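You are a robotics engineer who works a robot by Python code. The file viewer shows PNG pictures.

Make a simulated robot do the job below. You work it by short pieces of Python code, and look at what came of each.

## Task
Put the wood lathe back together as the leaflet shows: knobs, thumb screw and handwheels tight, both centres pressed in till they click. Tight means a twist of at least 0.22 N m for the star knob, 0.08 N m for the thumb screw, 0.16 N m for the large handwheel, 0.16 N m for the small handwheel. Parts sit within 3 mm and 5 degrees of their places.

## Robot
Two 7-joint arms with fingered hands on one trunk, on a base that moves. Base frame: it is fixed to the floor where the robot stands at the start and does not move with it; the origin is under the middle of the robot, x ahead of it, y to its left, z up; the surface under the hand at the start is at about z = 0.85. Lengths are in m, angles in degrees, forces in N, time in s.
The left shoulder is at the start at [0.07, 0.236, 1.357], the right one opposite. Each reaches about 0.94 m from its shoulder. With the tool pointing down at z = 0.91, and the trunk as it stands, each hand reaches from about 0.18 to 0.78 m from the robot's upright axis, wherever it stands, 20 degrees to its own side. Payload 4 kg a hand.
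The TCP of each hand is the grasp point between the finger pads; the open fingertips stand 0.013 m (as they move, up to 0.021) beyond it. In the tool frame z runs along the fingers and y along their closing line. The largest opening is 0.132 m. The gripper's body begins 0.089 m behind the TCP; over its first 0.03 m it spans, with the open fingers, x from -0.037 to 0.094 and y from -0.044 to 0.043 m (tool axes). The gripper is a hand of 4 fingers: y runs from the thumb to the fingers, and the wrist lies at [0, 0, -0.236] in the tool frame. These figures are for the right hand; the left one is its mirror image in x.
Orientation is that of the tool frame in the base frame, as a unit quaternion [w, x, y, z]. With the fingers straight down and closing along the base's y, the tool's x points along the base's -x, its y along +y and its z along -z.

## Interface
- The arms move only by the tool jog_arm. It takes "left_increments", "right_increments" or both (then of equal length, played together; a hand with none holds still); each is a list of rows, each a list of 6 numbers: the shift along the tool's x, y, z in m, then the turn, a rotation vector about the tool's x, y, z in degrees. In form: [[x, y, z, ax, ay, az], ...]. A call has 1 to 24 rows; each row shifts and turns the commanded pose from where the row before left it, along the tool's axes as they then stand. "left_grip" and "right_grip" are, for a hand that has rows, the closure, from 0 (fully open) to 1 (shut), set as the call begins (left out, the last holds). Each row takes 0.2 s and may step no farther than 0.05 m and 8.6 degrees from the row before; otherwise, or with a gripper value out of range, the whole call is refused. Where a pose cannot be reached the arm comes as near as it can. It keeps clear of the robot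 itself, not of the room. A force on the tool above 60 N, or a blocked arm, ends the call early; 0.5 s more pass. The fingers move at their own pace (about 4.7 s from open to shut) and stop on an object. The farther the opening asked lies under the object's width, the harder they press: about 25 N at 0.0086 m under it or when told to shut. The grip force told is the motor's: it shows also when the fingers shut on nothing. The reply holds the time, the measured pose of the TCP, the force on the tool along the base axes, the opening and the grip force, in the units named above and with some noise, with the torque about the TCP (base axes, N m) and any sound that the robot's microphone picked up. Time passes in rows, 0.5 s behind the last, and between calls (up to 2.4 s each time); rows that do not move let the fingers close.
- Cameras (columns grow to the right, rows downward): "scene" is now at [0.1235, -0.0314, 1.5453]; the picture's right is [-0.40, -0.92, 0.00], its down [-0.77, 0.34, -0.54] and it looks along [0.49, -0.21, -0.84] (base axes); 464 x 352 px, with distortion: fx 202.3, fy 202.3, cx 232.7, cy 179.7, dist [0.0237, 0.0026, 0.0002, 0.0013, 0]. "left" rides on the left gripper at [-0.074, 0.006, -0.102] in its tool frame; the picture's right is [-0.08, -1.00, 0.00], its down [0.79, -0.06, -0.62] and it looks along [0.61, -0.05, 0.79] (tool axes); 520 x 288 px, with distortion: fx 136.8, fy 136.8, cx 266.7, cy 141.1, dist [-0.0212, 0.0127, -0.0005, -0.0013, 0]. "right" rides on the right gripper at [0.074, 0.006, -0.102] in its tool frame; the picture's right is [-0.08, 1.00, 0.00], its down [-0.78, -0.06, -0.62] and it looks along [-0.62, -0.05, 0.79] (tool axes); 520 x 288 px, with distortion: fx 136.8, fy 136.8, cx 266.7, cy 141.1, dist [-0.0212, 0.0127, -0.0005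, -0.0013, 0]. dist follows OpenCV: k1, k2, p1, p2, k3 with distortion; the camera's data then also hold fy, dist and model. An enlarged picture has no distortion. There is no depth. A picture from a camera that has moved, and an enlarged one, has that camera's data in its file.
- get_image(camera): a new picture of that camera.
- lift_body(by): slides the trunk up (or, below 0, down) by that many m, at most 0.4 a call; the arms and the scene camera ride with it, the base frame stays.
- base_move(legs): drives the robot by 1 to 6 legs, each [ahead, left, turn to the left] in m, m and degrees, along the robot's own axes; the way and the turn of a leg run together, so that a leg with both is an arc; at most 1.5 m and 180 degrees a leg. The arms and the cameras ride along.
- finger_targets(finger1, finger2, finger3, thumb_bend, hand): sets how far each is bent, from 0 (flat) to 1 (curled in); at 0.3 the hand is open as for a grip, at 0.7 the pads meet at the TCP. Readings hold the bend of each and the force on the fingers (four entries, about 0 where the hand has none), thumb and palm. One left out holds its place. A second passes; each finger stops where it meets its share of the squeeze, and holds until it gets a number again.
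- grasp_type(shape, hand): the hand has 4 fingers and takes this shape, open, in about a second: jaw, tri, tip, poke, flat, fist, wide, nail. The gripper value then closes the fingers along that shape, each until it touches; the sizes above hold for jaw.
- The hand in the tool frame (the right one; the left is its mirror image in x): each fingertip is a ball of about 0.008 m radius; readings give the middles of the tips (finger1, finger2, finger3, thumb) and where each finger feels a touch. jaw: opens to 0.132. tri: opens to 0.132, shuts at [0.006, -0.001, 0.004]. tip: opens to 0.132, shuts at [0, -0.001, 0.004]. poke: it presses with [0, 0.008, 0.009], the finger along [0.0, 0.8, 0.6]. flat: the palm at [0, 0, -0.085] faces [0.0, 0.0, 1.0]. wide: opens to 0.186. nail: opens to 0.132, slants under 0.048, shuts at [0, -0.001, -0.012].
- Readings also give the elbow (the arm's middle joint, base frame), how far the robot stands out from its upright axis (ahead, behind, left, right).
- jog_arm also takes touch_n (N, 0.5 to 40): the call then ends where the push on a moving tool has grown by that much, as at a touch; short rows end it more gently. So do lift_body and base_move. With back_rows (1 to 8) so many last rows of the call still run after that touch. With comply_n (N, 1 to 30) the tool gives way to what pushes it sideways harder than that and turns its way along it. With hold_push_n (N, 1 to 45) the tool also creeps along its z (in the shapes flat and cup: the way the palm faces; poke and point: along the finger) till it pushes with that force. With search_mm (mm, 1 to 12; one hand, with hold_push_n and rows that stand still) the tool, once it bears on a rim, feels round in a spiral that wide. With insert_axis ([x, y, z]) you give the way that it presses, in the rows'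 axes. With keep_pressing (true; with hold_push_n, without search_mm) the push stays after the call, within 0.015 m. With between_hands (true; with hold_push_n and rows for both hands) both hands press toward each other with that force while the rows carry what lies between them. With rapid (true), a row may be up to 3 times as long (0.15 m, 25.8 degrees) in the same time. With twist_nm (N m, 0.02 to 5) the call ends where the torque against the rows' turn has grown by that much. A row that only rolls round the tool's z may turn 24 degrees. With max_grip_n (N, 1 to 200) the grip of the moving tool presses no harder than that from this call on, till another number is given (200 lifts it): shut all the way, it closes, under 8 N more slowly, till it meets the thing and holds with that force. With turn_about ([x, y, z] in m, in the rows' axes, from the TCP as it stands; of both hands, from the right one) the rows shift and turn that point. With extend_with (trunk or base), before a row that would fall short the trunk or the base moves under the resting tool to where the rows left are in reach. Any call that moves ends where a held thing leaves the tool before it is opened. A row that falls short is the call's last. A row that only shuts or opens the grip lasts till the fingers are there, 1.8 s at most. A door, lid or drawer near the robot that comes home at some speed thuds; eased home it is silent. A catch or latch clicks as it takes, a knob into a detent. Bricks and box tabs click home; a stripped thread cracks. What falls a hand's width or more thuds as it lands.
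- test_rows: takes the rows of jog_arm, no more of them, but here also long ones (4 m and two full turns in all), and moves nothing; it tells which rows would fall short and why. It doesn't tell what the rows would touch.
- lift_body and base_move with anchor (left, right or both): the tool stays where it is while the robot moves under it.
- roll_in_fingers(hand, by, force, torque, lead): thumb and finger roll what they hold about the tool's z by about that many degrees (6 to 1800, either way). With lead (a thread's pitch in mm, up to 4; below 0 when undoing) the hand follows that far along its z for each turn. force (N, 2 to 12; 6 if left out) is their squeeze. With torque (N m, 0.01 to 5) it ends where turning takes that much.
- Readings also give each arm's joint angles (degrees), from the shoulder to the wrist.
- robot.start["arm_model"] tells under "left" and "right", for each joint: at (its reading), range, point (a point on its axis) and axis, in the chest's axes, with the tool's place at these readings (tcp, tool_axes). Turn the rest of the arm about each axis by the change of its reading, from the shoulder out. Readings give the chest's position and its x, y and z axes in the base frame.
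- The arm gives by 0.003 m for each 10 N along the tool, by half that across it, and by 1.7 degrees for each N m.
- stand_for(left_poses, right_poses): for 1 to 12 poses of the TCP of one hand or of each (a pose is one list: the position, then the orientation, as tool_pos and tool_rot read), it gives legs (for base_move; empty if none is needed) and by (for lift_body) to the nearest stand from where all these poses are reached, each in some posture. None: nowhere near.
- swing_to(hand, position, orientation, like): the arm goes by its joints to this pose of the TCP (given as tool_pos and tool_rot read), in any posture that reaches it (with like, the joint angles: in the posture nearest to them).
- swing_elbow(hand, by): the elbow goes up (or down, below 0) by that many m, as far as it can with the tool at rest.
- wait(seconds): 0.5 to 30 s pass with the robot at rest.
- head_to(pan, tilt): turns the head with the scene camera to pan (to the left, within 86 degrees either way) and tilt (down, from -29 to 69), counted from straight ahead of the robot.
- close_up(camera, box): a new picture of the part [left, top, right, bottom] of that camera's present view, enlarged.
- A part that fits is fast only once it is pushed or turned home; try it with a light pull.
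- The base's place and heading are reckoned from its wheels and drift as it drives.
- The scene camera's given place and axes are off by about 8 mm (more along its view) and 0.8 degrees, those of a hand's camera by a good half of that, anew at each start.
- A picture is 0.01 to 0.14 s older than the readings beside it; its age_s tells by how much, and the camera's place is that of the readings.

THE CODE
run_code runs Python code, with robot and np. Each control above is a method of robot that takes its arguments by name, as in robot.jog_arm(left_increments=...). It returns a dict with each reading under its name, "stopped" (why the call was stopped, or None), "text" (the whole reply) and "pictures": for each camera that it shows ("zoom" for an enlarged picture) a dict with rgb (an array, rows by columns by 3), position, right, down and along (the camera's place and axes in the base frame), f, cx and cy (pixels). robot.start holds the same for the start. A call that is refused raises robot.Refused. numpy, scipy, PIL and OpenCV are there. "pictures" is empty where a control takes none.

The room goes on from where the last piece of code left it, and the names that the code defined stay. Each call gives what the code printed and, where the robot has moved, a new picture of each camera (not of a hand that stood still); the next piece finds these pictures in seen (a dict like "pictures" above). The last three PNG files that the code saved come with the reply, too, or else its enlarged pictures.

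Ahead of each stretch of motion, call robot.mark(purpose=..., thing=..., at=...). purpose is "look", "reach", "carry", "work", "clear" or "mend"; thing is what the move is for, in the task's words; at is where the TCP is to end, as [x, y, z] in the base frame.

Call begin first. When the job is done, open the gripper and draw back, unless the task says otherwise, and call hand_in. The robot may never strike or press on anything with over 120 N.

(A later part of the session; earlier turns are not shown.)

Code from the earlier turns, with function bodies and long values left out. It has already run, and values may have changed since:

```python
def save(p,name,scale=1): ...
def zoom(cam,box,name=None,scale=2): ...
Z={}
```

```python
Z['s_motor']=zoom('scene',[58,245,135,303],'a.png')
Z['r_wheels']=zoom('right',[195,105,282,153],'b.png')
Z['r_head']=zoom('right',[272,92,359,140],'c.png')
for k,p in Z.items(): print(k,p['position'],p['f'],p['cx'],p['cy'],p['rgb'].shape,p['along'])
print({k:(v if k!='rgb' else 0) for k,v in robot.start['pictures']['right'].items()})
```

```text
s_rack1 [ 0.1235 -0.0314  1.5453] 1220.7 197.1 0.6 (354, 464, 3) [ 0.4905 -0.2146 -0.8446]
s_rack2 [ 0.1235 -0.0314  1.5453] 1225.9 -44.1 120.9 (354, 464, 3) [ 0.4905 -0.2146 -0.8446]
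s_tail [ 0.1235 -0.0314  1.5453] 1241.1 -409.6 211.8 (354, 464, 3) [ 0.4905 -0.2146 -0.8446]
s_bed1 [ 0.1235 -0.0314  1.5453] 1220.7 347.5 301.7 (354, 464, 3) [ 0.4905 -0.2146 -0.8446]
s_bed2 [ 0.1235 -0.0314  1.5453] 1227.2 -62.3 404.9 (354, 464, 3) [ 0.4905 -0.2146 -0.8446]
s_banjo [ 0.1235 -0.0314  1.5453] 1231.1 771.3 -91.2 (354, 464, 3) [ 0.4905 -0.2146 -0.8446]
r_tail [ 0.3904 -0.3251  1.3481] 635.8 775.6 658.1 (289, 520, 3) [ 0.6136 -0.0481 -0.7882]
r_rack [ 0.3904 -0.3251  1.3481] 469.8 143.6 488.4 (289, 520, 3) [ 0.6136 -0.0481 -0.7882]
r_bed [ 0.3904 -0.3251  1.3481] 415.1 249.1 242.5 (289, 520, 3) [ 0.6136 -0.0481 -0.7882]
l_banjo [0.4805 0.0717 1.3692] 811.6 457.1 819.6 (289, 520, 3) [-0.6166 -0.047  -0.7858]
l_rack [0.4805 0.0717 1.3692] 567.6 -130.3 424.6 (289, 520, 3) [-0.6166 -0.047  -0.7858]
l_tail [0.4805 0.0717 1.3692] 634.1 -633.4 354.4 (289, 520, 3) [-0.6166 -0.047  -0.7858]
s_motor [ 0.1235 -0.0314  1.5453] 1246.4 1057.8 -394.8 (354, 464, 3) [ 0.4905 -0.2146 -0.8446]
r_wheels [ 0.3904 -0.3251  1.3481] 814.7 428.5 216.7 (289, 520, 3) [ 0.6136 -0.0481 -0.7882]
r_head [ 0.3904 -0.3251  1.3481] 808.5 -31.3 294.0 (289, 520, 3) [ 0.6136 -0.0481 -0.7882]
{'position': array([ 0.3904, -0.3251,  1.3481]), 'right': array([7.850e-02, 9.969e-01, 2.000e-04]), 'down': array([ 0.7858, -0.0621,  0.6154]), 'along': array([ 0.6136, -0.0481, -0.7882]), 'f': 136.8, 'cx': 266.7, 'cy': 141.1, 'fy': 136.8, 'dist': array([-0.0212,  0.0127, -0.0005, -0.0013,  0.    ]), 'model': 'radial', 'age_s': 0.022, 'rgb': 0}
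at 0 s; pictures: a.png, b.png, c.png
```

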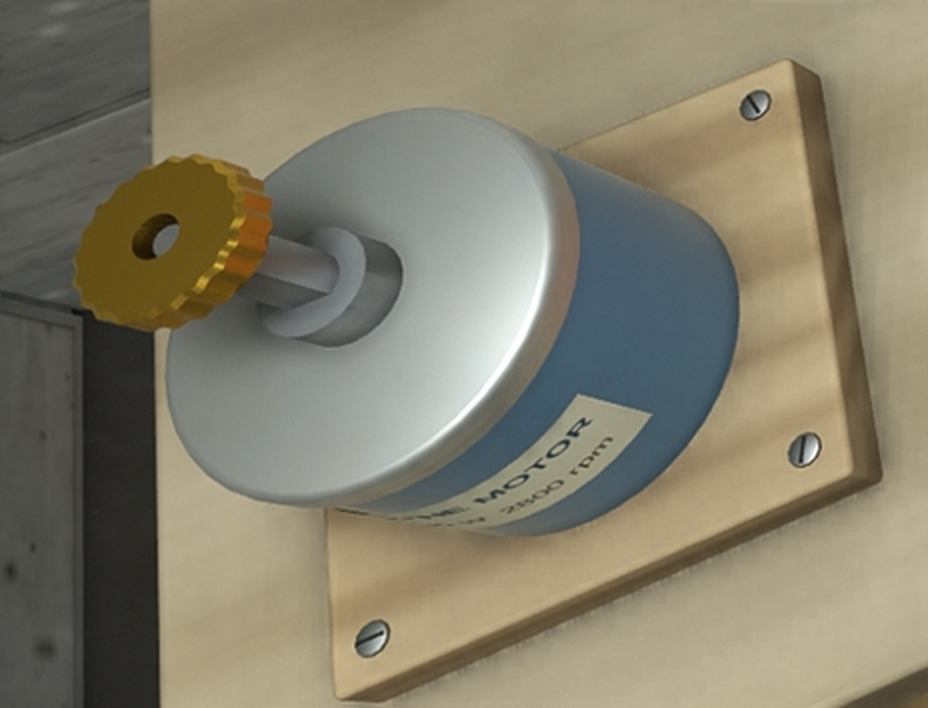

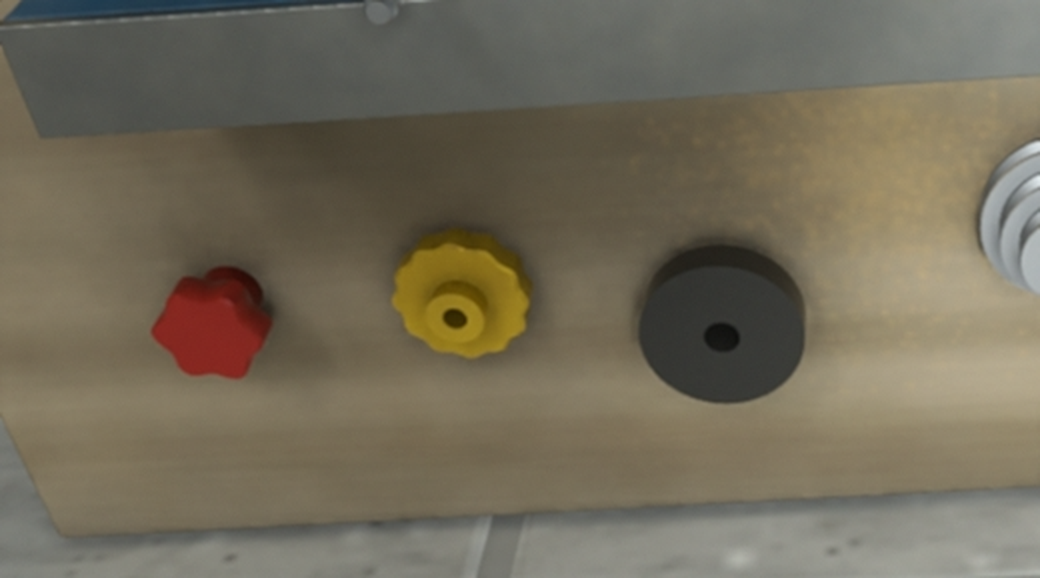

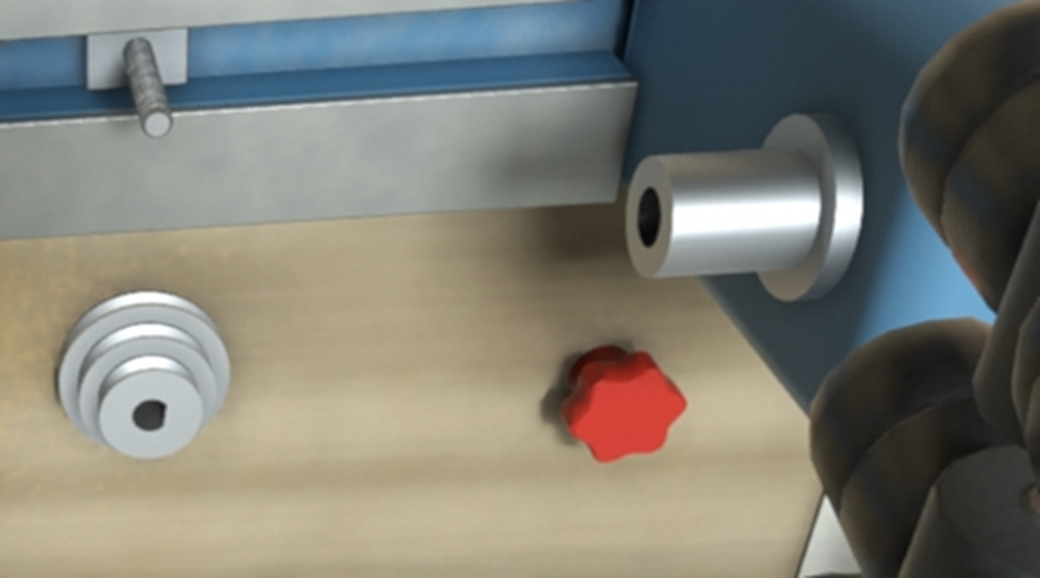

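```python
from scipy.spatial.transform import Rotation as Rot
from scipy.optimize import least_squares
np.set_printoptions(precision=4,suppress=True,linewidth=160)
CAMOF={'s':'scene','r':'right','l':'left'}
CAL={'scene':np.zeros(6),'right':np.zeros(6),'left':np.zeros(6)}
def campose(key,cal=None):
    p=Z[key]; c=(cal or CAL)[CAMOF[key[0]]]
    R=np.array([p['right'],p['down'],p['along']]).T
    u,s,vt=np.linalg.svd(R); R=u@vt
    return np.array(p['position'])+R@c[:3], R@Rot.from_rotvec(c[3:]).as_matrix()
def proj(key,X,cal=None):
    p=Z[key]; o,R=campose(key,cal); x=(np.asarray(X)-o)@R
    uv=np.stack([p['f']*x[...,0]/x[...,2]+p['cx'],p['f']*x[...,1]/x[...,2]+p['cy']],-1)
    return (uv+0.5)*2-0.5
def ray(key,uv,cal=None):
    p=Z[key]; o,R=campose(key,cal); u,v=(np.asarray(uv,float)+0.5)/2-0.5
    d=R@np.array([(u-p['cx'])/p['f'],(v-p['cy'])/p['f'],1]); return o,d/np.linalg.norm(d)
def onz(key,uv,z,ax=2):
    o,d=ray(key,uv); return o+d*(z-o[ax])/d[ax]
def tri(obs,cal=None):
    A=np.zeros((3,3));b=np.zeros(3)
    for k,uv in obs.items():
        o,d=ray(k,uv,cal); M=np.eye(3)-np.outer(d,d); A+=M;b+=M@o
    return np.linalg.solve(A,b)
OBS={
'peg1':dict(s_rack1=(190,434),r_rack=(913,212),l_rack=(114,227)),
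'peg2':dict(s_rack1=(344,371),l_rack=(240,237)),
'rscrew':dict(s_rack1=(270,421),r_rack=(831,218),l_rack=(167,226)),
'footL':dict(s_rack1=(105,149),r_rack=(821,496),r_bed=(969,61)),
'footR':dict(s_bed2=(753,516),s_tail=(68,127),r_bed=(124,124)),
'livetip':dict(s_rack2=(513,273),r_rack=(227,275),l_rack=(873,312)),
'thumbtop':dict(s_rack2=(635,262),r_rack=(99,284),l_rack=(944,303),l_tail=(77,98)),
'tailhole':dict(s_tail=(306,451),r_tail=(829,213),l_tail=(260,244)),
'tailbore':dict(s_tail=(531,254),r_tail=(482,206),l_tail=(618,335)),
'tailFL':dict(s_tail=(193,399),r_tail=(945,354),l_tail=(275,152)),
'tailNL':dict(s_tail=(317,556),r_tail=(858,45),l_tail=(146,321)),
'bhole':dict(s_banjo=(506,329),l_banjo=(586,300)),
'bpost':dict(s_banjo=(224,361),l_banjo=(266,261)),
'bFR':dict(s_banjo=(636,217),l_banjo=(765,204)),
'bNR':dict(s_banjo=(667,338),l_banjo=(761,428)),
'bNL':dict(s_banjo=(236,499),l_banjo=(258,375)),
'stud1':dict(s_bed1=(890,279),s_bed2=(71,484),r_head=(156,123),r_bed=(611,246)),
'stud2':dict(s_bed2=(541,320),r_wheels=(378,11),r_bed=(255,269)),
'black':dict(s_bed2=(132,241),r_wheels=(721,337)),
'yellow':dict(s_bed2=(357,198),r_wheels=(455,318)),
'red2':dict(s_bed2=(548,127),r_wheels=(208,332)),
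'bedFF':dict(s_bed2=(733,206),r_wheels=(40,137),r_bed=(81,333)),
'bedFN':dict(s_bed2=(784,267),r_bed=(62,279)),
'bedNF':dict(s_bed2=(826,310),r_bed=(42,237)),
'bedNN':dict(s_bed2=(880,375),r_bed=(17,171)),
'pulley':dict(s_bed1=(698,166),r_head=(149,414)),
'cracked':dict(s_rack1=(469,558),l_rack=(210,437)),
'rackRF':dict(s_rack2=(660,217),r_rack=(54,344),l_rack=(1006,252)),
'rackRN':dict(s_rack2=(720,302),r_rack=(33,232)),
'rackLF':dict(s_rack1=(99,436),r_rack=(942,263),l_rack=(54,163)),
'rackLN':dict(s_rack1=(139,538),r_rack=(973,149),l_rack=(34,263)),
}
P={}
def bundle(verbose=True):
    names=list(OBS); X0=np.array([tri(OBS[n]) for n in names])
    cams=['scene','right','left']
    sig={'scene':np.array([.006,.006,.009]+[np.radians(.6)]*3),'right':np.array([.003,.003,.005]+[np.radians(.4)]*3)}; sig['left']=sig['right']
    keys=sorted({k for n in names for k in OBS[n]})
    idx={k:[i for i,n in enumerate(names) if k in OBS[n]] for k in keys}
    uvs={k:np.array([OBS[names[i]][k] for i in idx[k]],float) for k in keys}
    def res(x):
        cal={c:x[6*i:6*i+6] for i,c in enumerate(cams)}; X=x[18:].reshape(-1,3)
        r=[cal[c]/sig[c] for c in cams]
        for k in keys: r.append(((proj(k,X[idx[k]],cal)-uvs[k])/1.5).ravel())
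        return np.concatenate(r)
    s=least_squares(res,np.concatenate([CAL[c] for c in cams]+[X0.ravel()]),loss='soft_l1',x_scale=1e-3)
    for i,c in enumerate(cams): CAL[c]=s.x[6*i:6*i+6]; print(c,CAL[c][:3]*1000,np.degrees(CAL[c][3:]))
    for n,X in zip(names,s.x[18:].reshape(-1,3)):
        P[n]=X
        if verbose: print(n,X,[round(float(np.linalg.norm(proj(k,X)-uv)),1) for k,uv in OBS[n].items()])
bundle()
```

```text
scene [ -5.399   -0.7302 -10.6306] [-0.002   0.0485  0.4502]
right [-0.2118  1.0509  9.6535] [ 0.045   0.2229 -0.344 ]
left [0.5313 1.704  5.0725] [ 0.0781 -0.1428  0.3622]
peg1 [ 0.4045 -0.0813  0.8675] [0.6, 0.6, 0.7]
peg2 [ 0.4044 -0.1314  0.8679] [0.1, 0.2]
rscrew [ 0.4043 -0.1065  0.8535] [0.6, 0.5, 0.4]
footL [ 0.5041 -0.0916  0.8716] [0.6, 0.8, 0.7]
footR [ 0.5035 -0.5348  0.8707] [0.3, 0.5, 0.9]
livetip [ 0.4043 -0.3482  0.9206] [0.7, 1.0, 0.5]
thumbtop [ 0.4047 -0.3997  0.8923] [0.8, 3.3, 1.1, 1.3]
tailhole [ 0.3583 -0.5241  0.8747] [1.1, 0.8, 0.2]
tailbore [ 0.3583 -0.5673  0.9574] [0.5, 0.4, 0.2]
tailFL [ 0.3906 -0.5041  0.8728] [0.2, 1.8, 2.2]
tailNL [ 0.3264 -0.5032  0.8741] [1.9, 1.0, 1.6]
bhole [0.4828 0.1493 0.866 ] [0.6, 0.5]
bpost [0.4839 0.2116 0.9064] [0.6, 0.6]
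bFR [0.5031 0.1071 0.8645] [0.3, 0.3]
bNR [0.4614 0.1074 0.8649] [0.6, 0.5]
bNL [0.4631 0.2291 0.8668] [0.6, 0.6]
stud1 [ 0.5555 -0.2833  0.9549] [0.5, 0.4, 0.6, 0.4]
stud2 [ 0.5561 -0.4581  0.9526] [0.7, 0.6, 1.0]
black [ 0.7194 -0.3974  0.8665] [0.3, 0.3]
yellow [ 0.7054 -0.4898  0.8652] [1.0, 0.8]
red2 [ 0.6992 -0.5725  0.8754] [1.8, 1.3]
bedFF [ 0.6013 -0.5775  0.9172] [0.1, 0.5, 1.4]
bedFN [ 0.5676 -0.5753  0.9184] [0.4, 0.6]
bedNF [ 0.5441 -0.5764  0.9185] [0.4, 0.5]
bedNN [ 0.5099 -0.5736  0.9205] [0.1, 0.1]
pulley [ 0.6885 -0.2759  0.8779] [0.5, 0.4]
cracked [ 0.3315 -0.1391  0.881 ] [0.1, 0.1]
rackRF [ 0.422  -0.424   0.8791] [1.6, 1.2, 0.5]
rackRN [ 0.3862 -0.4235  0.8799] [0.2, 0.2]
rackLF [ 0.4221 -0.0565  0.8521] [1.3, 1.2, 0.4]
rackLN [ 0.3867 -0.0566  0.8518] [0.5, 0.3, 0.8]
at 0 s; pictures: none, as the robot has not moved
```

```python
def size(key,px,X):
    o,R=campose(key); return px/2*((np.asarray(X)-o)@R[:,2])/Z[key]['f']
print('banjo hole',size('s_banjo',33,P['bhole']),'post',size('s_banjo',120,P['bpost']),'bore',size('s_banjo',63,P['bpost']))
print('stud',size('s_bed2',23,P['stud1']),'tailhole',size('s_tail',29,P['tailhole']))
print('washer',size('s_rack1',87,P['peg1']),'peg',size('s_rack1',25,P['peg1']))
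print('thumb',size('s_rack2',76,P['thumbtop']),'live',size('s_rack2',96,P['thumbtop']),'drive',size('s_rack2',67,P['thumbtop']),'rest post',size('s_rack2',55,P['thumbtop']))
print('black',size('s_bed2',150,P['black']),'yellow',size('s_bed2',120,P['yellow']),size('s_bed2',50,P['yellow']),'red',size('s_bed2',92,P['red2']),size('s_bed2',52,P['red2']))
print('red1',onz('r_head',(626,413),P['red2'][2]))
print('spindle nose',onz('r_head',(648,216),0.556,0),'left tip',onz('s_bed1',(72,407),0.556,0),'collar',onz('s_bed1',(118,393),0.556,0))
print('table back',onz('r_bed',(90,535),0.845),onz('r_bed',(935,497),0.845),'front',onz('s_tail',(841,558),0.847))
print('leaflet bottom',onz('s_banjo',(0,133),0.85),onz('s_banjo',(375,2),0.85),onz('s_bed1',(108,584),0.85))
print('rest ends',tri(dict(s_rack1=(391,268),l_rack=(340,273))),tri(dict(s_rack1=(732,137),r_rack=(487,254))))
print('drive',tri(dict(s_rack2=(347,356),r_rack=(379,261))))
print('tail NR',onz('s_tail',(649,408),0.874),'col',onz('s_tail',(395,374),0.874),onz('s_tail',(445,433),0.874),onz('s_tail',(612,362),0.874))
print('barrel',onz('s_tail',(554,245),0.3583,0),onz('s_tail',(715,180),0.3583,0),size('s_tail',135,P['tailbore']),size('s_tail',78,P['tailbore']),size('s_tail',41,P['tailbore']))
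print('head top',[onz('s_bed1',uv,1.06) for uv in [(95,185),(410,85),(510,300),(200,410)]])
AM=robot.start['arm_model']
ST=dict(robot.start)
def fk(h,q,full=False):
    m=AM[h]; R=np.eye(3); t=np.zeros(3); pts=[];axs=[]
    for i in range(7):
        a=np.array(m['axis'][i]);a/=np.linalg.norm(a); p=np.array(m['point'][i])
        pts.append(R@p+t);axs.append(R@a)
        Ri=Rot.from_rotvec(a*np.radians(q[i]-m['at'][i])).as_matrix()
        t=R@(p-Ri@p)+t; R=R@Ri
    T=np.array(m['tool_axes']).T
    if full: return R@np.array(m['tcp'])+t,R@T,np.array(pts),np.array(axs)
    return R@np.array(m['tcp'])+t,R@T
def ik(h,p,R,q0,chest,it=80,center=0.05):
    lo,hi=np.array(AM[h]['range']).T; q=np.array(q0,float); pc=np.asarray(p)-chest
    for k in range(it):
        x,Rr,pts,axs=fk(h,q,True)
        e=np.r_[pc-x,0.3*Rot.from_matrix(R@Rr.T).as_rotvec()]
        J=np.vstack([np.cross(axs,x-pts).T,0.3*axs.T])
        Ji=J.T@np.linalg.inv(J@J.T+1e-4*np.eye(6))
        u=(q-(lo+hi)/2)/((hi-lo)/2)
        dq=Ji@e+(np.eye(7)-Ji@J)@(-u**5*center*8*(k<it-10))
        dq*=min(1,0.3/np.abs(dq).max()) if np.abs(dq).max()>0 else 1
        q=np.clip(q+np.degrees(dq),lo,hi)
    return q,np.linalg.norm(e),pts[3]+chest
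def RZY(z,y):
    z=np.array(z,float);z/=np.linalg.norm(z);y=np.array(y,float);y-=z*(y@z);y/=np.linalg.norm(y);return np.array([np.cross(y,z),y,z]).T
def DOWN(a): return RZY([0,0,-1],[np.cos(np.radians(a)),np.sin(np.radians(a)),0])
ch=np.array(ST['chest position'])
for h,p,R in [('left',[.484,.21,.89],DOWN(0)),('left',[.484,.21,.89],DOWN(180)),('left',[.493,-.283,.96],DOWN(90)),('left',[.493,-.283,.96],DOWN(-90)),('left',[.484,.21,.89],DOWN(-90)),('left',[.493,-.283,.96],DOWN(0)),('right',[.358,-.6,.94],DOWN(0)),('right',[.358,-.6,.94],DOWN(180)),('right',[.556,-.54,1.0],DOWN(0)),('right',[.556,-.54,1.0],DOWN(180))]:
    print(h,p,R[:,1],*ik(h,p,R,ST[h+'_joint angles'],ch))
```

```text
banjo hole 0.00967082983730401 post 0.0328778703960913 bore 0.017260881957947935
stud 0.007265241551893199 tailhole 0.009326064900035558
washer 0.026071211882585363 peg 0.0074917275524670575
thumb 0.02415768194973472 live 0.030514966673349124 drive 0.02129690382410824 rest post 0.0174825329899396
black 0.05835627618964759 yellow 0.04737457416315248 0.019739405901313532 red 0.03655119831611558 0.02065937296128272
red1 [ 0.701  -0.1155  0.8754]
spindle nose [ 0.556  -0.1864  1.0221] left tip [ 0.556  -0.031   1.0239] collar [ 0.556  -0.0438  1.0233]
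table back [ 0.8095 -0.6812  0.845 ] [ 0.8178 -0.0212  0.845 ] front [ 0.2638 -0.6771  0.847 ]
leaflet bottom [0.6209 0.2859 0.85  ] [0.6201 0.1701 0.85  ] [ 0.6198 -0.023   0.85  ]
rest ends [ 0.4042 -0.1471  0.9257] [ 0.404  -0.2567  0.9234]
drive [ 0.4044 -0.2928  0.909 ]
tail NR [ 0.3266 -0.6363  0.874 ] col [ 0.371  -0.5696  0.874 ] [ 0.346  -0.5695  0.874 ] [ 0.3457 -0.6377  0.874 ]
barrel [ 0.3583 -0.5757  0.9573] [ 0.3583 -0.6381  0.956 ] 0.04011902813343436 0.023179882921539854 0.012184297433117103
head top [array([ 0.5962, -0.0572,  1.06  ]), array([ 0.5961, -0.1476,  1.06  ]), array([ 0.5134, -0.1446,  1.06  ]), array([ 0.5123, -0.0598,  1.06  ])]
left [0.484, 0.21, 0.89] [1. 0. 0.] [ 111.6695   17.3534 -147.      105.5863  -27.663     8.6231 -172.    ] 0.1405295498011013 [0.3919 0.3233 1.4573]
left [0.484, 0.21, 0.89] [-1.  0.  0.] [  82.5795   39.7231 -108.328   100.4136  -68.3463   -9.5657  -30.2375] 3.111051160526688e-16 [0.3523 0.4346 1.311 ]
left [0.493, -0.283, 0.96] [0. 1. 0.] [  93.5823  -23.     -132.7619   38.2547  -60.3119   35.9465  -90.3765] 0.23636705999929686 [0.3811 0.0785 1.3556]
left [0.493, -0.283, 0.96] [ 0. -1.  0.] [  92.2383  -23.     -131.445    35.6302  -62.8404   34.9321   86.8499] 0.23088667450500838 [0.3806 0.0777 1.3515]
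left [0.484, 0.21, 0.89] [ 0. -1.  0.] [  82.5278   39.7466 -108.2525  100.414   -68.3926   -9.5962   59.7399] 9.916874739828872e-17 [0.3522 0.4347 1.3108]
left [0.493, -0.283, 0.96] [1. 0. 0.] [  99.3722  -23.     -140.802    45.7037  -46.1895   42.0814 -167.2218] 0.2303014028359278 [0.3813 0.0816 1.3857]
right [0.358, -0.6, 0.94] [1. 0. 0.] [-20.7492 102.5005 -13.4871  96.6349 -54.5228   7.9329  99.9746] 8.5848959265876915e-16 [ 0.1222 -0.5761  1.4108]
right [0.358, -0.6, 0.94] [-1.  0.  0.] [-23.2336 105.331  -14.302   97.2122 -50.6744   9.613  -78.1165] 3.70018984084236e-16 [ 0.1307 -0.5724  1.4235]
right [0.556, -0.54, 1.0] [1. 0. 0.] [-60.5808 133.887   17.467   73.8107 -45.0584  32.0647 117.7997] 1.6447156718299622e-16 [ 0.2998 -0.4791  1.4539]
right [0.556, -0.54, 1.0] [-1.  0.  0.] [-59.3788 135.7471  13.1709  74.7195 -40.6693  33.5924 -59.2173] 2.6720470805041347e-16 [ 0.3033 -0.4726  1.4613]
at 0 s; pictures: none, as the robot has not moved
```

```python
import time
rng=np.random.default_rng(0)
def margin(h,q):
    lo,hi=np.array(AM[h]['range']).T; return np.minimum(q-lo,hi-q)[:6].min()
QN={'left':[82.5,39.7,-108,100,-68,-9,0],'right':[-20,102,-13,96,-54,8,0]}
QN2={'left':QN['right'],'right':QN['left']}
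tests=[('left','banjo pick',[.484,.21,.89],DOWN(180)),('left','banjo place',[.493,-.283,.96],DOWN(-90)),('left','stud1',[.556,-.283,.96],DOWN(-90)),('left','washer1',[.404,-.08,.87],DOWN(180)),('left','knob1',[.70,-.115,.87],DOWN(180)),
('left','live pick',[.404,-.348,.9],DOWN(180)),('left','live ins',[.556,-.47,1.022],RZY([0,-1,0],[-1,0,0])),('left','black pick',[.72,-.397,.865],DOWN(180)),('left','yellow pick',[.705,-.49,.865],DOWN(180)),('left','black ins',[.556,-.02,1.022],RZY([0,-1,0],[-1,0,0])),
('left','thumb ins',[.46,-.283,.96],RZY([1,0,0],[0,1,0])),
('right','tail pick',[.358,-.605,.95],DOWN(180)),('right','tail place',[.556,-.54,1.02],DOWN(180)),('right','washer2',[.404,-.131,.87],DOWN(180)),('right','stud1',[.556,-.283,.96],DOWN(180)),('right','knob2',[.70,-.573,.87],DOWN(180)),('right','thumb pick',[.404,-.4,.89],DOWN(180)),('right','thumb ins',[.46,-.283,.96],RZY([1,0,0],[0,1,0])),
('right','drive ins',[.556,-.2,1.022],RZY([0,1,0],[-1,0,0])),('right','yellow ins',[.556,-.61,1.022],RZY([0,1,0],[-1,0,0]))]
t0=time.time()
for dx,dz in [(0,0),(0,-0.12)]:
  print('dx,dz',dx,dz)
  for h,n,p,R in tests:
    row=[]
    for dy in [0,-.1,-.2,-.3,-.4,-.5,-.6]:
        out=[]
        for q0 in (QN[h],QN2[h]):
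            q,e,el=ik(h,p,R,q0,ch+[dx,dy,dz],it=40)
            out.append('%3d'%margin(h,q) if e<2e-3 else '  -')
        row.append('/'.join(out))
    print('%6s %12s'%(h,n),' | '.join(row))
print(time.time()-t0)
```

```text
dx,dz 0 0
  left   banjo pick  15/  - |  15/  - |  15/  - |  15/  - |  16/  - |  20/  - |   -/  -
  left  banjo place   -/  - |   -/  - |  15/  - |  16/  - |  15/  - |  13/  - |  11/  4
  left        stud1   -/  - |   -/  - |  12/  - |  15/  - |  15/  - |  14/  - |  12/  -
  left      washer1  15/  - |  16/  - |  16/  - |  15/  - |  15/  - |  17/  1 |  19/  5
  left        knob1   -/  - |   -/  - |   -/  - |   0/  - |   2/  - |   -/  - |   -/  -
  left    live pick   -/  - |   -/  - |   7/  - |  16/  - |  16/  - |  15/  - |  13/  -
  left     live ins   -/  - |   6/  6 |  27/ 24 |  41/ 37 |  54/ 45 |  60/ 44 |  48/ 42
  left   black pick   -/  - |   -/  - |   -/  - |   -/  - |   -/  - |   -/  - |   -/  -
  left  yellow pick   -/  - |   -/  - |   -/  - |   -/  - |   -/  - |   -/  - |   -/  -
  left    black ins  59/ 44 |  54/ 43 |  42/ 42 |  26/ 25 |   4/  4 |   -/  - |   -/  -
  left    thumb ins   -/  - |   -/  - |   -/  - |   -/  - |   -/  - |   -/  - |   -/  -
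 right    tail pick  34/ 12 |  30/ 10 |  19/  7 |  10/  9 |   0/ 12 |   -/ 16 |   -/ 18
 right   tail place   9/  5 |   9/  7 |   4/  9 |   -/ 12 |   -/ 14 |   -/ 15 |   -/ 15
 right      washer2   -/ 16 |   -/ 16 |   -/ 15 |   -/  4 |   -/  - |   -/  - |   -/  -
 right        stud1   -/ 13 |   -/ 14 |   -/ 15 |   -/ 15 |   -/  5 |   -/  - |   -/  -
 right        knob2   -/  - |   -/  - |   -/  - |   -/  2 |   -/  - |   -/  - |   -/  -
 right   thumb pick   4/ 15 |   -/ 14 |   -/ 14 |   -/ 16 |   -/ 17 |   -/ 15 |   -/  -
 right    thumb ins  26/ 25 |  29/ 28 |  30/ 28 |  24/  - |  10/  - |   -/  - |   -/  -
 right    drive ins  39/ 39 |  43/ 52 |  44/ 61 |  45/ 50 |  33/ 37 |  19/ 22 |   -/  -
 right   yellow ins   -/  - |   -/  - |   -/  - |  20/ 21 |  37/ 37 |  42/ 51 |  44/ 62
dx,dz 0 -0.12
  left   banjo pick  12/  - |   9/  8 |   6/ 15 |   4/ 20 |   3/ 17 |   5/  6 |   -/  -
  left  banjo place   -/  - |   0/  - |  17/  - |  17/  - |  15/  - |  11/  0 |   6/  9
  left        stud1   -/  - |   -/  - |  13/  - |  15/  - |  14/  - |  11/  - |   8/  3
  left      washer1  18/  - |  18/  - |  15/  - |  11/  3 |   7/ 15 |   3/ 25 |   2/ 30
  left        knob1   -/  - |   -/  - |   7/  - |  11/  - |  10/  - |   7/  - |   -/  -
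  left    live pick   -/  - |   -/  - |   8/  - |  19/  - |  18/  - |  14/  - |   9/  8
  left     live ins   -/  - |  17/ 15 |  33/ 29 |  48/ 42 |  52/ 46 |  51/ 44 |  55/ 42
  left   black pick   -/  - |   -/  - |   -/  - |   -/  - |   -/  - |   -/  - |   3/  -
  left  yellow pick   -/  - |   -/  - |   -/  - |   -/  - |   -/  - |   -/  - |   7/  -
  left    black ins  51/ 45 |  52/ 43 |  48/ 41 |  33/ 33 |  16/  - |   -/  - |   -/  -
  left    thumb ins   -/  - |   -/  - |   -/  - |   -/  - |   -/  - |   -/  7 |   -/  8
 right    tail pick  26/  - |  24/  - |  12/  - |   4/  1 |   3/  4 |   -/  9 |   -/ 19
 right   tail place   9/  - |   8/  1 |   4/  5 |   -/  9 |   -/ 13 |   -/ 15 |   -/ 16
 right      washer2   -/ 15 |   -/ 18 |   -/ 18 |   -/  4 |   -/  - |   -/  - |   -/  -
 right        stud1   1/  9 |   -/ 12 |   -/ 15 |   -/ 16 |   -/  7 |   -/  - |   -/  -
 right        knob2   -/  - |   -/  - |   -/ 10 |   -/ 10 |   -/ 12 |   -/  4 |   -/  -
 right   thumb pick  22/  2 |  13/  7 |   1/ 12 |   -/ 16 |   -/ 19 |   -/ 15 |   -/  -
 right    thumb ins   8/  9 |   8/  8 |  14/ 14 |  24/  - |   -/  - |   -/  - |   -/  -
 right    drive ins  41/ 45 |  43/ 53 |  45/ 51 |  46/ 53 |  38/ 43 |  25/ 29 |  10/ 11
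 right   yellow ins   -/  - |   -/  - |   -/ 10 |  28/ 28 |  41/ 44 |  43/ 54 |  45/ 51
5.664238929748535
at 0 s; pictures: none, as the robot has not moved
```

```python
Z['l_base']=zoom('left',[170,85,380,201],'a.png')
Z['s_legs']=zoom('scene',[60,190,360,352],'b.png')
Z['s_right']=zoom('scene',[290,130,464,262],'c.png')
```

```text
at 0 s; pictures: a.png, b.png, c.png
```

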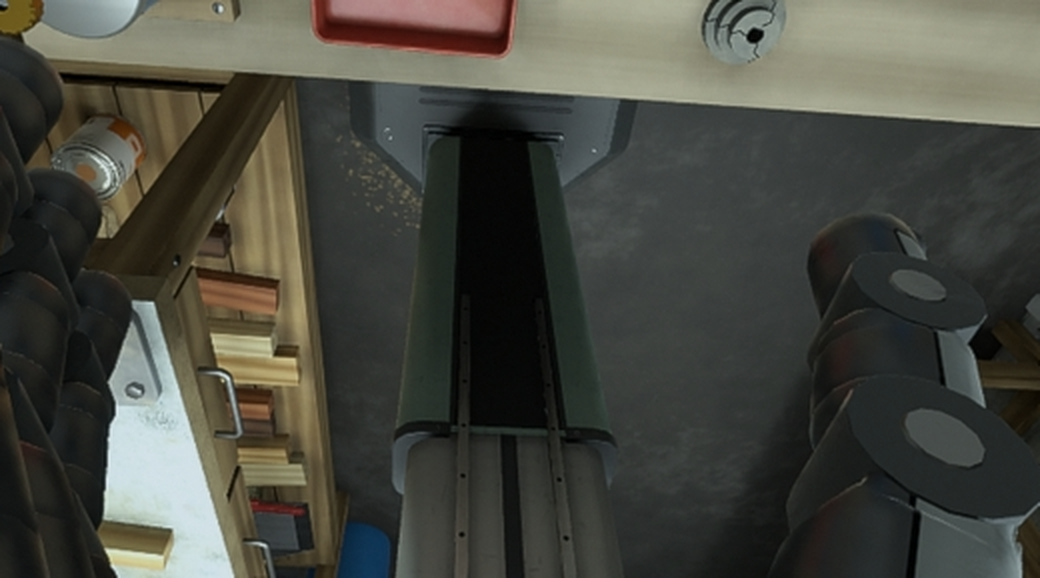

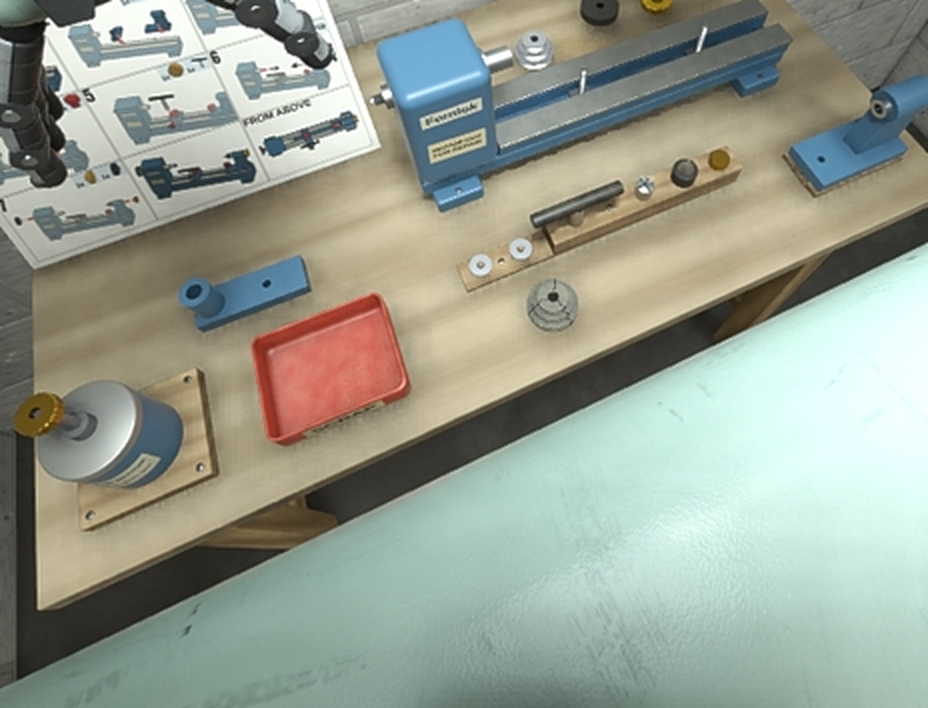

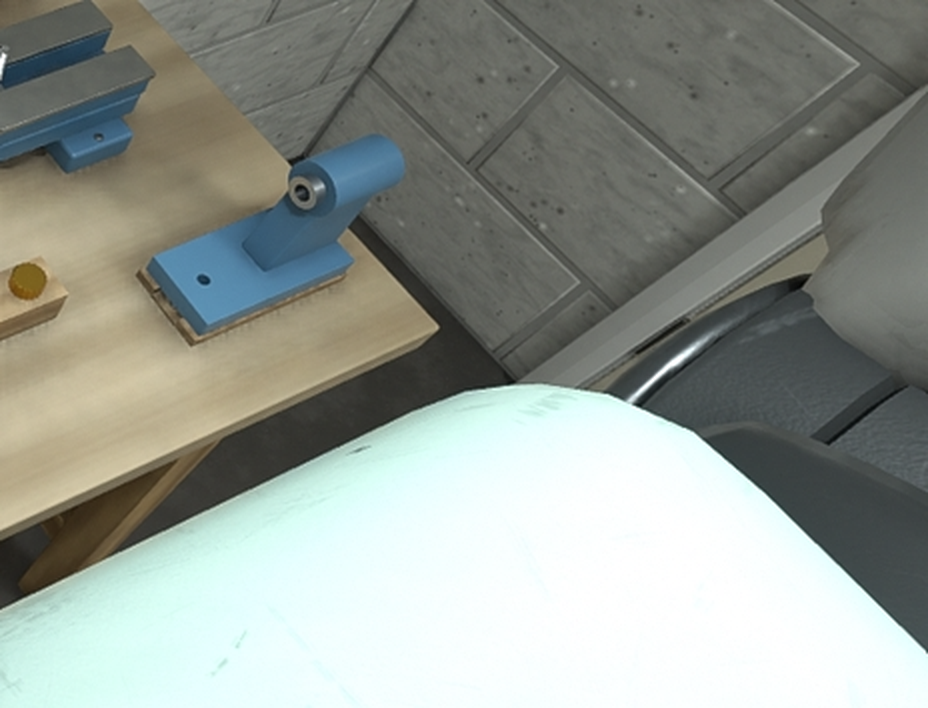

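```python
print('right foot',onz('s_right',(25,590),0),onz('s_right',(70,575),0),'left foot',onz('s_legs',(335,520),0))
print('right wall',onz('s_right',(355,215),0),onz('s_right',(500,360),0),onz('s_right',(305,160),0))
print('base',onz('l_base',(350,90),0.15),onz('l_base',(637,103),0.15),onz('l_base',(628,148),0.15),'col',onz('l_base',(430,135),0.25),onz('l_base',(555,142),0.25))
print('left bench',onz('l_base',(165,300),0.9),onz('l_base',(295,85),0.15))
print('table left',onz('s_legs',(38,605),0.85))
print('leaflet top right',onz('s_legs',(380,148),0.85))
Z['s_leaf']=zoom('scene',[0,95,190,225]); print(onz('s_leaf',(752,64),0.81,0),onz('s_leaf',(38,250),0.81,0),onz('s_leaf',(338,640),0.85))
for dx,dz in [(0.08,0),(0.08,-0.06),(0.08,-0.12)]:
  print('dx,dz',dx,dz)
  for h,n,p,R in tests:
    row=[]
    for dy in [0,-.1,-.2,-.3,-.4,-.5,-.6]:
        out=[]
        for q0 in (QN[h],QN2[h]):
            q,e,el=ik(h,p,R,q0,ch+[dx,dy,dz],it=40)
            out.append('%3d'%margin(h,q) if e<2e-3 else '  -')
        row.append('/'.join(out))
    print('%6s %12s'%(h,n),' | '.join(row))
```

```text
right foot [ 0.3454 -0.6104  0.    ] [ 0.3374 -0.6808  0.    ] left foot [0.3513 0.3408 0.    ]
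right wall [ 0.6641 -1.4882  0.    ] [ 0.3481 -1.5025  0.    ] [ 0.7951 -1.4903  0.    ]
base [-0.0396  0.2742  0.15  ] [-0.027  -0.2714  0.15  ] [-0.1217 -0.2741  0.15  ] col [-0.0722  0.117   0.25  ] [-0.07   -0.1105  0.25  ]
left bench [0.0678 0.3248 0.9   ] [-0.0371  0.3767  0.15  ]
table left [0.2696 0.4045 0.85  ]
leaflet top right [ 0.6195 -0.0212  0.85  ]
[ 0.81   -0.0225  1.0856] [0.81   0.4227 1.0872] [0.6233 0.4004 0.85  ]
dx,dz 0.08 0
  left   banjo pick  14/  - |  14/  - |  15/  5 |  17/ 10 |  18/  8 |  17/  - |   -/  -
  left  banjo place   -/  - |   2/  - |  16/  - |  17/  - |  15/  - |  12/  1 |   9/ 10
  left        stud1   -/  - |   0/  - |  15/  - |  16/  - |  15/  - |  13/  - |  11/  5
  left      washer1  15/  - |  16/  - |  15/  - |  13/  - |  15/  - |  21/  8 |  26/ 26
  left        knob1   -/  - |   9/  - |  14/  - |  15/  - |  15/  - |  15/  - |  16/  -
  left    live pick   -/  - |   -/  - |   6/  - |  16/  - |  16/  - |  14/  - |  12/  -
  left     live ins   -/  - |  18/ 16 |  34/ 31 |  49/ 44 |  51/ 50 |  50/ 50 |  53/ 48
  left   black pick   -/  - |   -/  - |   -/  - |   -/  - |   7/  - |  13/  - |  14/  -
  left  yellow pick   -/  - |   -/  - |   -/  - |   -/  - |   -/  - |  13/  - |  14/  -
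  left    black ins  50/ 50 |  51/ 49 |  48/ 47 |  34/ 34 |  17/ 16 |   -/  - |   -/  -
  left    thumb ins   -/  - |   -/  - |   -/  - |   -/  - |   -/  - |   -/  - |   -/  -
 right    tail pick  34/ 25 |  20/ 21 |   8/  8 |   0/  0 |   -/  - |   -/  4 |   -/ 16
 right   tail place  22/  2 |  18/  4 |  11/  7 |   2/ 11 |   -/ 15 |   -/ 17 |   -/ 17
 right      washer2   -/ 15 |   -/ 16 |   -/ 15 |   -/  3 |   -/  - |   -/  - |   -/  -
 right        stud1   3/ 12 |   -/ 14 |   -/ 16 |   -/ 17 |   -/ 12 |   -/  - |   -/  -
 right        knob2   -/  - |   -/ 16 |   -/ 15 |   -/ 15 |   -/ 15 |   -/ 14 |   -/  6
 right   thumb pick  11/ 17 |   -/ 13 |   -/ 13 |   -/ 15 |   -/ 16 |   -/ 13 |   -/  -
 right    thumb ins  22/ 21 |  25/ 25 |  27/ 26 |  26/  - |  11/  - |   -/  - |   -/  -
 right    drive ins  46/ 45 |  49/ 52 |  50/ 50 |  51/ 52 |  40/ 44 |  27/ 29 |  11/ 12
 right   yellow ins   -/  - |   -/  - |  11/ 11 |  28/ 29 |  46/ 44 |  49/ 52 |  50/ 50
dx,dz 0.08 -0.06
  left   banjo pick  13/  0 |  10/  8 |   8/ 17 |   8/ 24 |   9/ 25 |   9/ 13 |   -/  -
  left  banjo place   -/  - |   2/  - |  18/  - |  18/  - |  15/  - |  11/  3 |   6/ 15
  left        stud1   -/  - |   0/  - |  16/  - |  17/  - |  15/  - |  12/  0 |   8/ 10
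  left      washer1  15/  - |  17/  - |  12/  - |   8/  - |   9/  9 |  12/ 17 |  18/ 30
  left        knob1   -/  - |  12/  - |  14/  - |  14/  - |  13/  - |  12/  - |  12/  -
  left    live pick   -/  - |   -/  - |   5/  - |  18/  - |  15/  - |   7/  - |   5/  4
  left     live ins   1/  0 |  21/ 19 |  37/ 33 |  48/ 46 |  42/ 44 |  41/ 43 |  45/ 46
  left   black pick   -/  - |   -/  - |   -/  - |   -/  - |  12/  - |  13/  - |  13/  -
  left  yellow pick   -/  - |   -/  - |   -/  - |   -/  - |   -/  - |  12/  - |  14/  -
  left    black ins  41/ 42 |  43/ 44 |  49/ 49 |  36/ 37 |  20/ 20 |   -/  - |   -/  -
  left    thumb ins   -/  - |   -/  - |   -/  - |   -/  - |   -/  - |   -/ 12 |   -/ 15
 right    tail pick  28/ 26 |  15/ 16 |   2/  3 |   -/  - |   -/  - |   -/  - |   -/ 10
 right   tail place  20/  - |  18/  0 |  12/  4 |   4/  9 |   -/ 14 |   -/ 17 |   -/ 18
 right      washer2   -/ 12 |   -/ 17 |   -/ 17 |   -/  2 |   -/  - |   -/  - |   -/  -
 right        stud1   7/  9 |   -/ 13 |   -/ 16 |   -/ 18 |   -/ 12 |   -/  - |   -/  -
 right        knob2   -/  5 |   -/ 12 |   -/ 13 |   -/ 13 |   -/ 14 |   -/ 13 |   -/ 12
 right   thumb pick  13/  8 |   6/  8 |   -/  6 |   -/ 12 |   -/ 18 |   -/ 12 |   -/  -
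 right    thumb ins  14/ 14 |  14/ 14 |  20/ 20 |  25/  - |  12/  - |   -/  - |   -/  -
 right    drive ins  48/ 48 |  45/ 43 |  42/ 41 |  45/ 43 |  42/ 47 |  28/ 32 |  14/ 15
 right   yellow ins   -/  - |   -/  - |  15/ 15 |  32/ 32 |  48/ 47 |  45/ 44 |  42/ 41
dx,dz 0.08 -0.12
  left   banjo pick  11/  2 |   6/ 14 |   1/ 23 |   -/ 29 |   -/ 30 |   1/ 26 |   -/  2
  left  banjo place   -/  - |   3/  - |  19/  - |  18/  - |  15/  - |  10/  5 |   3/ 15
  left        stud1   -/  - |   1/  - |  17/  - |  17/  - |  15/  - |  11/  1 |   5/ 10
  left      washer1  15/  - |  16/  - |   6/  - |   2/  1 |   3/  4 |   2/ 12 |  11/ 25
  left        knob1   -/  - |  12/  - |  13/  - |  13/  - |  11/  - |  10/  - |   8/  -
  left    live pick   -/  - |   -/  - |   6/  - |  20/  - |  10/  - |   2/  - |   0/  -
  left     live ins   4/  4 |  23/ 20 |  38/ 33 |  41/ 42 |  35/ 37 |  35/ 35 |  38/ 39
  left   black pick   -/  - |   -/  - |   -/  - |   -/  - |  12/  - |  13/  - |  12/  -
  left  yellow pick   -/  - |   -/  - |   -/  - |   -/  - |   -/  - |  12/  - |  13/  -
  left    black ins  34/ 35 |  36/ 37 |  42/ 43 |  38/ 39 |  22/ 22 |   3/  - |   -/  -
  left    thumb ins   -/  - |   -/  - |   -/  - |   -/  - |   -/  6 |   -/  1 |   -/  3
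 right    tail pick  23/ 24 |  13/ 13 |   -/  - |   -/  - |   -/  - |   -/  - |   -/  7
 right   tail place  17/  - |  15/  - |  11/  2 |   4/  8 |   -/ 13 |   -/ 17 |   -/ 18
 right      washer2   -/  5 |   -/ 15 |   -/ 17 |   -/  3 |   -/  - |   -/  - |   -/  -
 right        stud1   8/  7 |   -/ 12 |   -/ 16 |   -/ 18 |   -/ 12 |   -/  - |   -/  -
 right        knob2   -/ 10 |   -/  9 |   -/ 10 |   -/ 12 |   -/ 13 |   -/ 13 |   -/ 12
 right   thumb pick   9/  - |   1/  2 |   0/  1 |   -/  6 |   -/ 17 |   -/ 13 |   -/  -
 right    thumb ins   3/  3 |   3/  3 |   9/  - |  21/  - |  12/  - |   -/  - |   -/  -
 right    drive ins  45/ 44 |  38/ 37 |  35/ 34 |  38/ 37 |  43/ 44 |  29/ 34 |  16/ 17
 right   yellow ins   -/  - |   -/  - |   -/ 17 |  34/ 33 |  46/ 45 |  38/ 37 |  35/ 34
at 0 s; pictures: 029_zoom.png
```

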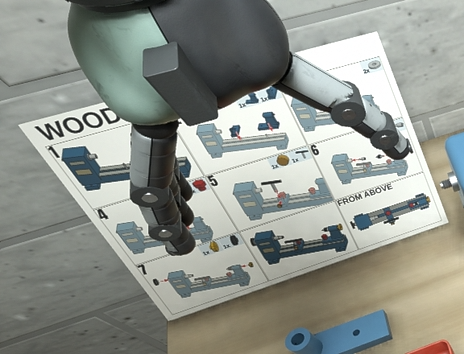

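```python
from scipy.interpolate import PchipInterpolator
from scipy.spatial.transform import Slerp
def q2R(q): return Rot.from_quat([q[1],q[2],q[3],q[0]]).as_matrix()
def R2q(R): q=Rot.from_matrix(R).as_quat(); return [float(q[3]),float(q[0]),float(q[1]),float(q[2])]
TC={'left':[],'right':[]}; POSE={}
def camR(p):
    R=np.array([p['right'],p['down'],p['along']]).T; u,s,vt=np.linalg.svd(R); return u@vt
def upd(r):
    ST.update({k:v for k,v in r.items() if k!='pictures'})
    for h in ('left','right'):
        p=r.get('pictures',{}).get(h) or robot.get_image(camera=h)['pictures'][h]
        Rt=q2R(ST[h+'_tool_rot']); Rc=camR(p)
        if h+'_tool_pos' in r: TC[h].append((Rt.T@(np.array(p['position'])-ST[h+'_tool_pos']),Rt.T@Rc))
        t=np.mean([a for a,b in TC[h]],0); Rm=Rot.from_matrix([b for a,b in TC[h]]).mean().as_matrix()
        R=Rc@Rm.T; POSE[h]=(np.array(p['position'])-R@t,R)
    return r
upd(robot.start)
def show(r,*hs):
    print('t',r.get('time_s'),'stopped:',r['stopped'])
    known=set(robot.start)
    for k in r:
        if k not in known: print('  *',k,r[k])
    for h in hs:
        print(' ',h,'pos',POSE[h][0],'meas',r[h+'_tool_pos'],'z',POSE[h][1][:,2],'y',POSE[h][1][:,1])
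        print('   F',r[h+'_wrist_force'],'M',r[h+'_moment'],'w',r[h+'_width'],'gf',r[h+'_grip_force'],'ff',r[h+'_finger forces'],'q',r[h+'_joint angles'])
def plan(h,wps,start=None,v=0.04,w=7.0,n=None,ease=True):
    p0,R0=start or POSE[h]
    ps=[np.array(p0,float)];Rs=[R0]
    for p,R in wps: ps.append(np.array(p,float));Rs.append(Rs[-1] if R is None else R)
    d=[max(np.linalg.norm(ps[i+1]-ps[i])/v,np.degrees(Rot.from_matrix(Rs[i].T@Rs[i+1]).magnitude())/w,1e-3) for i in range(len(ps)-1)]
    s=np.r_[0,np.cumsum(d)]
    fp=PchipInterpolator(s,np.array(ps)); fr=Slerp(s,Rot.from_matrix(Rs))
    m=n or max(1,int(np.ceil(s[-1]*(1.15 if ease else 1))))
    while True:
        t=np.linspace(0,1,m+1)
        if ease and m>2:
            tt=(np.arange(m)+.5)/m; k=min(0.3,2.0/m); vel=np.minimum(1,np.minimum(tt,1-tt)/k); t=np.r_[0,np.cumsum(vel)]/vel.sum()
        u=np.clip(t*s[-1],0,s[-1]); pp=fp(u); RR=fr(u).as_matrix()
        rows=np.array([np.r_[RR[i].T@(pp[i+1]-pp[i]),np.degrees(Rot.from_matrix(RR[i].T@RR[i+1]).as_rotvec())] for i in range(m)])
        if np.linalg.norm(rows[:,:3],axis=1).max()<0.0495 and np.linalg.norm(rows[:,3:],axis=1).max()<8.55: return rows
        m+=1
def jog(rows,grip=None,**kw):
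    # rows: dict hand->array
    n=len(next(iter(rows.values()))); k=int(np.ceil(n/24)); cuts=np.linspace(0,n,k+1).round().astype(int)
    for a,b in zip(cuts[:-1],cuts[1:]):
        args={h+'_increments':np.asarray(x,float)[a:b].tolist() for h,x in rows.items()}
        if grip and a==0: args.update({h+'_grip':float(g) for h,g in grip.items()})
        r=robot.jog_arm(**args,**kw)
        if r['stopped']: break
    upd(r); show(r,*rows); return r
def go(h,wps,grip=None,v=0.04,w=7.0,n=None,ease=True,still=0,**kw):
    rows=plan(h,wps,v=v,w=w,n=n,ease=ease)
    if still: rows=np.vstack([rows,np.zeros((still,6))])
    return jog({h:rows},None if grip is None else {h:grip},**kw)
def plan2(L,R,v=0.04,w=7.0):
    n=max(len(plan('left',L,v=v,w=w)),len(plan('right',R,v=v,w=w)))
    while True:
        a,b=plan('left',L,v=v,w=w,n=n),plan('right',R,v=v,w=w,n=n)
        if len(a)==len(b): return {'left':a,'right':b}
        n=max(len(a),len(b))
def test(h,wps):
    p,R=POSE[h]; rows=[]
    for p1,R1 in wps:
        R1=R if R1 is None else R1
        rows.append(np.r_[R.T@(np.array(p1)-p),np.degrees(Rot.from_matrix(R.T@R1).as_rotvec())].tolist()); p,R=np.array(p1,float),R1
    print(h,robot.test_rows(**{h+'_increments':rows})['text'])
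def G(w): return float(np.clip(1-w/0.132,0,1))
def mark(purpose,thing,at): robot.mark(purpose=purpose,thing=thing,at=[float(x) for x in at])
test('right',[([.358,-.602,1.05],DOWN(0)),([.358,-.602,.93],None),([.358,-.602,1.06],None),([.556,-.536,1.06],None),([.556,-.536,.99],None)])
test('left',[([.483,.176,1.0],DOWN(180)),([.483,.176,.872],None)])
print(robot.start['text'][-600:])
```

```text
right every row is in reach
right fingertips at the last pose, as now bent (base frame): [[0.63, -0.513, 0.987], [0.63, -0.536, 0.987], [0.63, -0.559, 0.987], [0.481, -0.535, 0.988]]
left every row is in reach
left fingertips at the last pose, as now bent (base frame): [[0.408, 0.199, 0.868], [0.408, 0.176, 0.868], [0.408, 0.153, 0.868], [0.558, 0.176, 0.869]]
ape: jaw
right_bend: [0.3, 0.3, 0.3, 0.3]
right_finger forces: [0.1, 0.0, 0.1, 0.0, 0.1, 0.1]
right_fingertips: [[0.023, 0.074, 0.0044], [0.0001, 0.074, 0.0047], [-0.0235, 0.0736, 0.0046], [-0.0003, -0.0747, 0.0034]]
right_joint angles: [-23.3, 135.8, 34.6, 112.6, -73.8, 38.4, 51.5]
right_elbow: [0.1974, -0.4642, 1.5845]
trunk travel left (down, up): [-0.837, 0.103]
robot x, y, heading: [0.0015, 0.0037, 0.2]
stands out: [0.519, 0.288, 0.412, 0.551]
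chest position: [0.0037, -0.0011, 1.3568]
chest axes: [[1.0, 0.0, -0.003], [0.0, 1.0, 0.0008], [0.003, -0.0008, 1.0]]
head pan, tilt: [-23.6, 57.5]
at 0 s; pictures: scene
```

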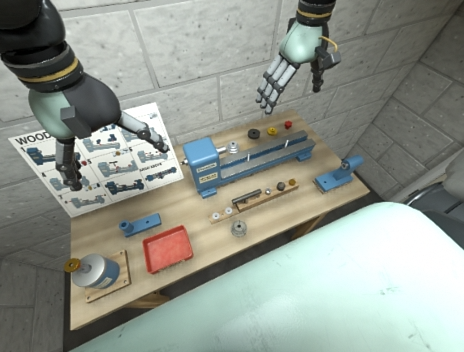

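```python
mark('reach','tailstock and tool rest holder',[.358,-.602,1.03])
r=jog(plan2([([.483,.176,.96],DOWN(180))],[([.365,-.58,1.12],DOWN(10)),([.358,-.602,1.03],DOWN(0))]),{'left':G(.07),'right':G(.075)})
print(r['text'])
```

```text
t 4.5 stopped: None
  * left joints allow a turn about the tool's z of [160.0, -190.0]
  * right joints allow a turn about the tool's z of [70.0, -300.0]
  left pos [0.4824 0.1757 0.9622] meas [0.4827, 0.1759, 0.962] z [ 0.0057  0.002  -1.    ] y [-1.      0.0032 -0.0057]
   F [-0.7, -0.3, 0.2] M [0.03, 0.01, 0.01] w 0.0699 gf 0.1 ff [0.0, 0.0, 0.1, 0.0, 0.0, 0.0] q [101.9, 33.5, -122.2, 109.2, -62.6, 0.9, -17.0]
  right pos [ 0.3585 -0.5993  1.0328] meas [0.3585, -0.5994, 1.0332] z [-0.0004  0.0051 -1.    ] y [ 1.      0.002  -0.0004]
   F [0.4, -0.2, 0.2] M [0.0, -0.01, 0.01] w 0.0753 gf 0.0 ff [0.1, 0.0, 0.0, 0.1, 0.0, 0.0] q [3.4, 108.7, -26.0, 102.2, -64.1, 13.8, 100.5]
time_s: 4.5
left_tool_pos: [0.4827, 0.1759, 0.962]
left_tool_rot: [0.002, -0.706, 0.708, -0.001]
left_wrist_force: [-0.7, -0.3, 0.2]
left_moment: [0.03, 0.01, 0.01]
left_width: 0.0699
left_grip_force: 0.1
left_shape: jaw
left_bend: [0.49, 0.49, 0.49, 0.48]
left_finger forces: [0.0, 0.0, 0.1, 0.0, 0.0, 0.0]
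left_fingertips: [[-0.0224, 0.0423, 0.0052], [0.0001, 0.0434, 0.0047], [0.0229, 0.0436, 0.0049], [-0.0007, -0.0438, 0.005]]
left_joint angles: [101.9, 33.5, -122.2, 109.2, -62.6, 0.9, -17.0]
left_elbow: [0.3719, 0.4086, 1.4052]
right_tool_pos: [0.3585, -0.5994, 1.0332]
right_tool_rot: [-0.002, 0.707, 0.707, 0.002]
right_wrist_force: [0.4, -0.2, 0.2]
right_moment: [0.0, -0.01, 0.01]
right_width: 0.0753
right_grip_force: 0.0
right_shape: jaw
right_bend: [0.47, 0.47, 0.47, 0.48]
right_finger forces: [0.1, 0.0, 0.0, 0.1, 0.0, 0.0]
right_fingertips: [[0.0232, 0.0446, 0.0043], [-0.0006, 0.0449, 0.005], [-0.0234, 0.0453, 0.0053], [-0.0004, -0.0472, 0.0036]]
right_joint angles: [3.4, 108.7, -26.0, 102.2, -64.1, 13.8, 100.5]
right_elbow: [0.0914, -0.5706, 1.4589]
left joints allow a turn about the tool's z of: [160.0, -190.0]
right joints allow a turn about the tool's z of: [70.0, -300.0]
trunk travel left (down, up): [-0.837, 0.103]
robot x, y, heading: [0.0015, 0.0037, 0.2]
stands out: [0.557, 0.288, 0.482, 0.646]
chest position: [0.003, -0.0006, 1.3574]
chest axes: [[1.0, 0.0, -0.0027], [0.0, 1.0, 0.0012], [0.0027, -0.0012, 1.0]]
head pan, tilt: [-23.6, 57.5]
at 4 s; pictures: scene, right, left
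```

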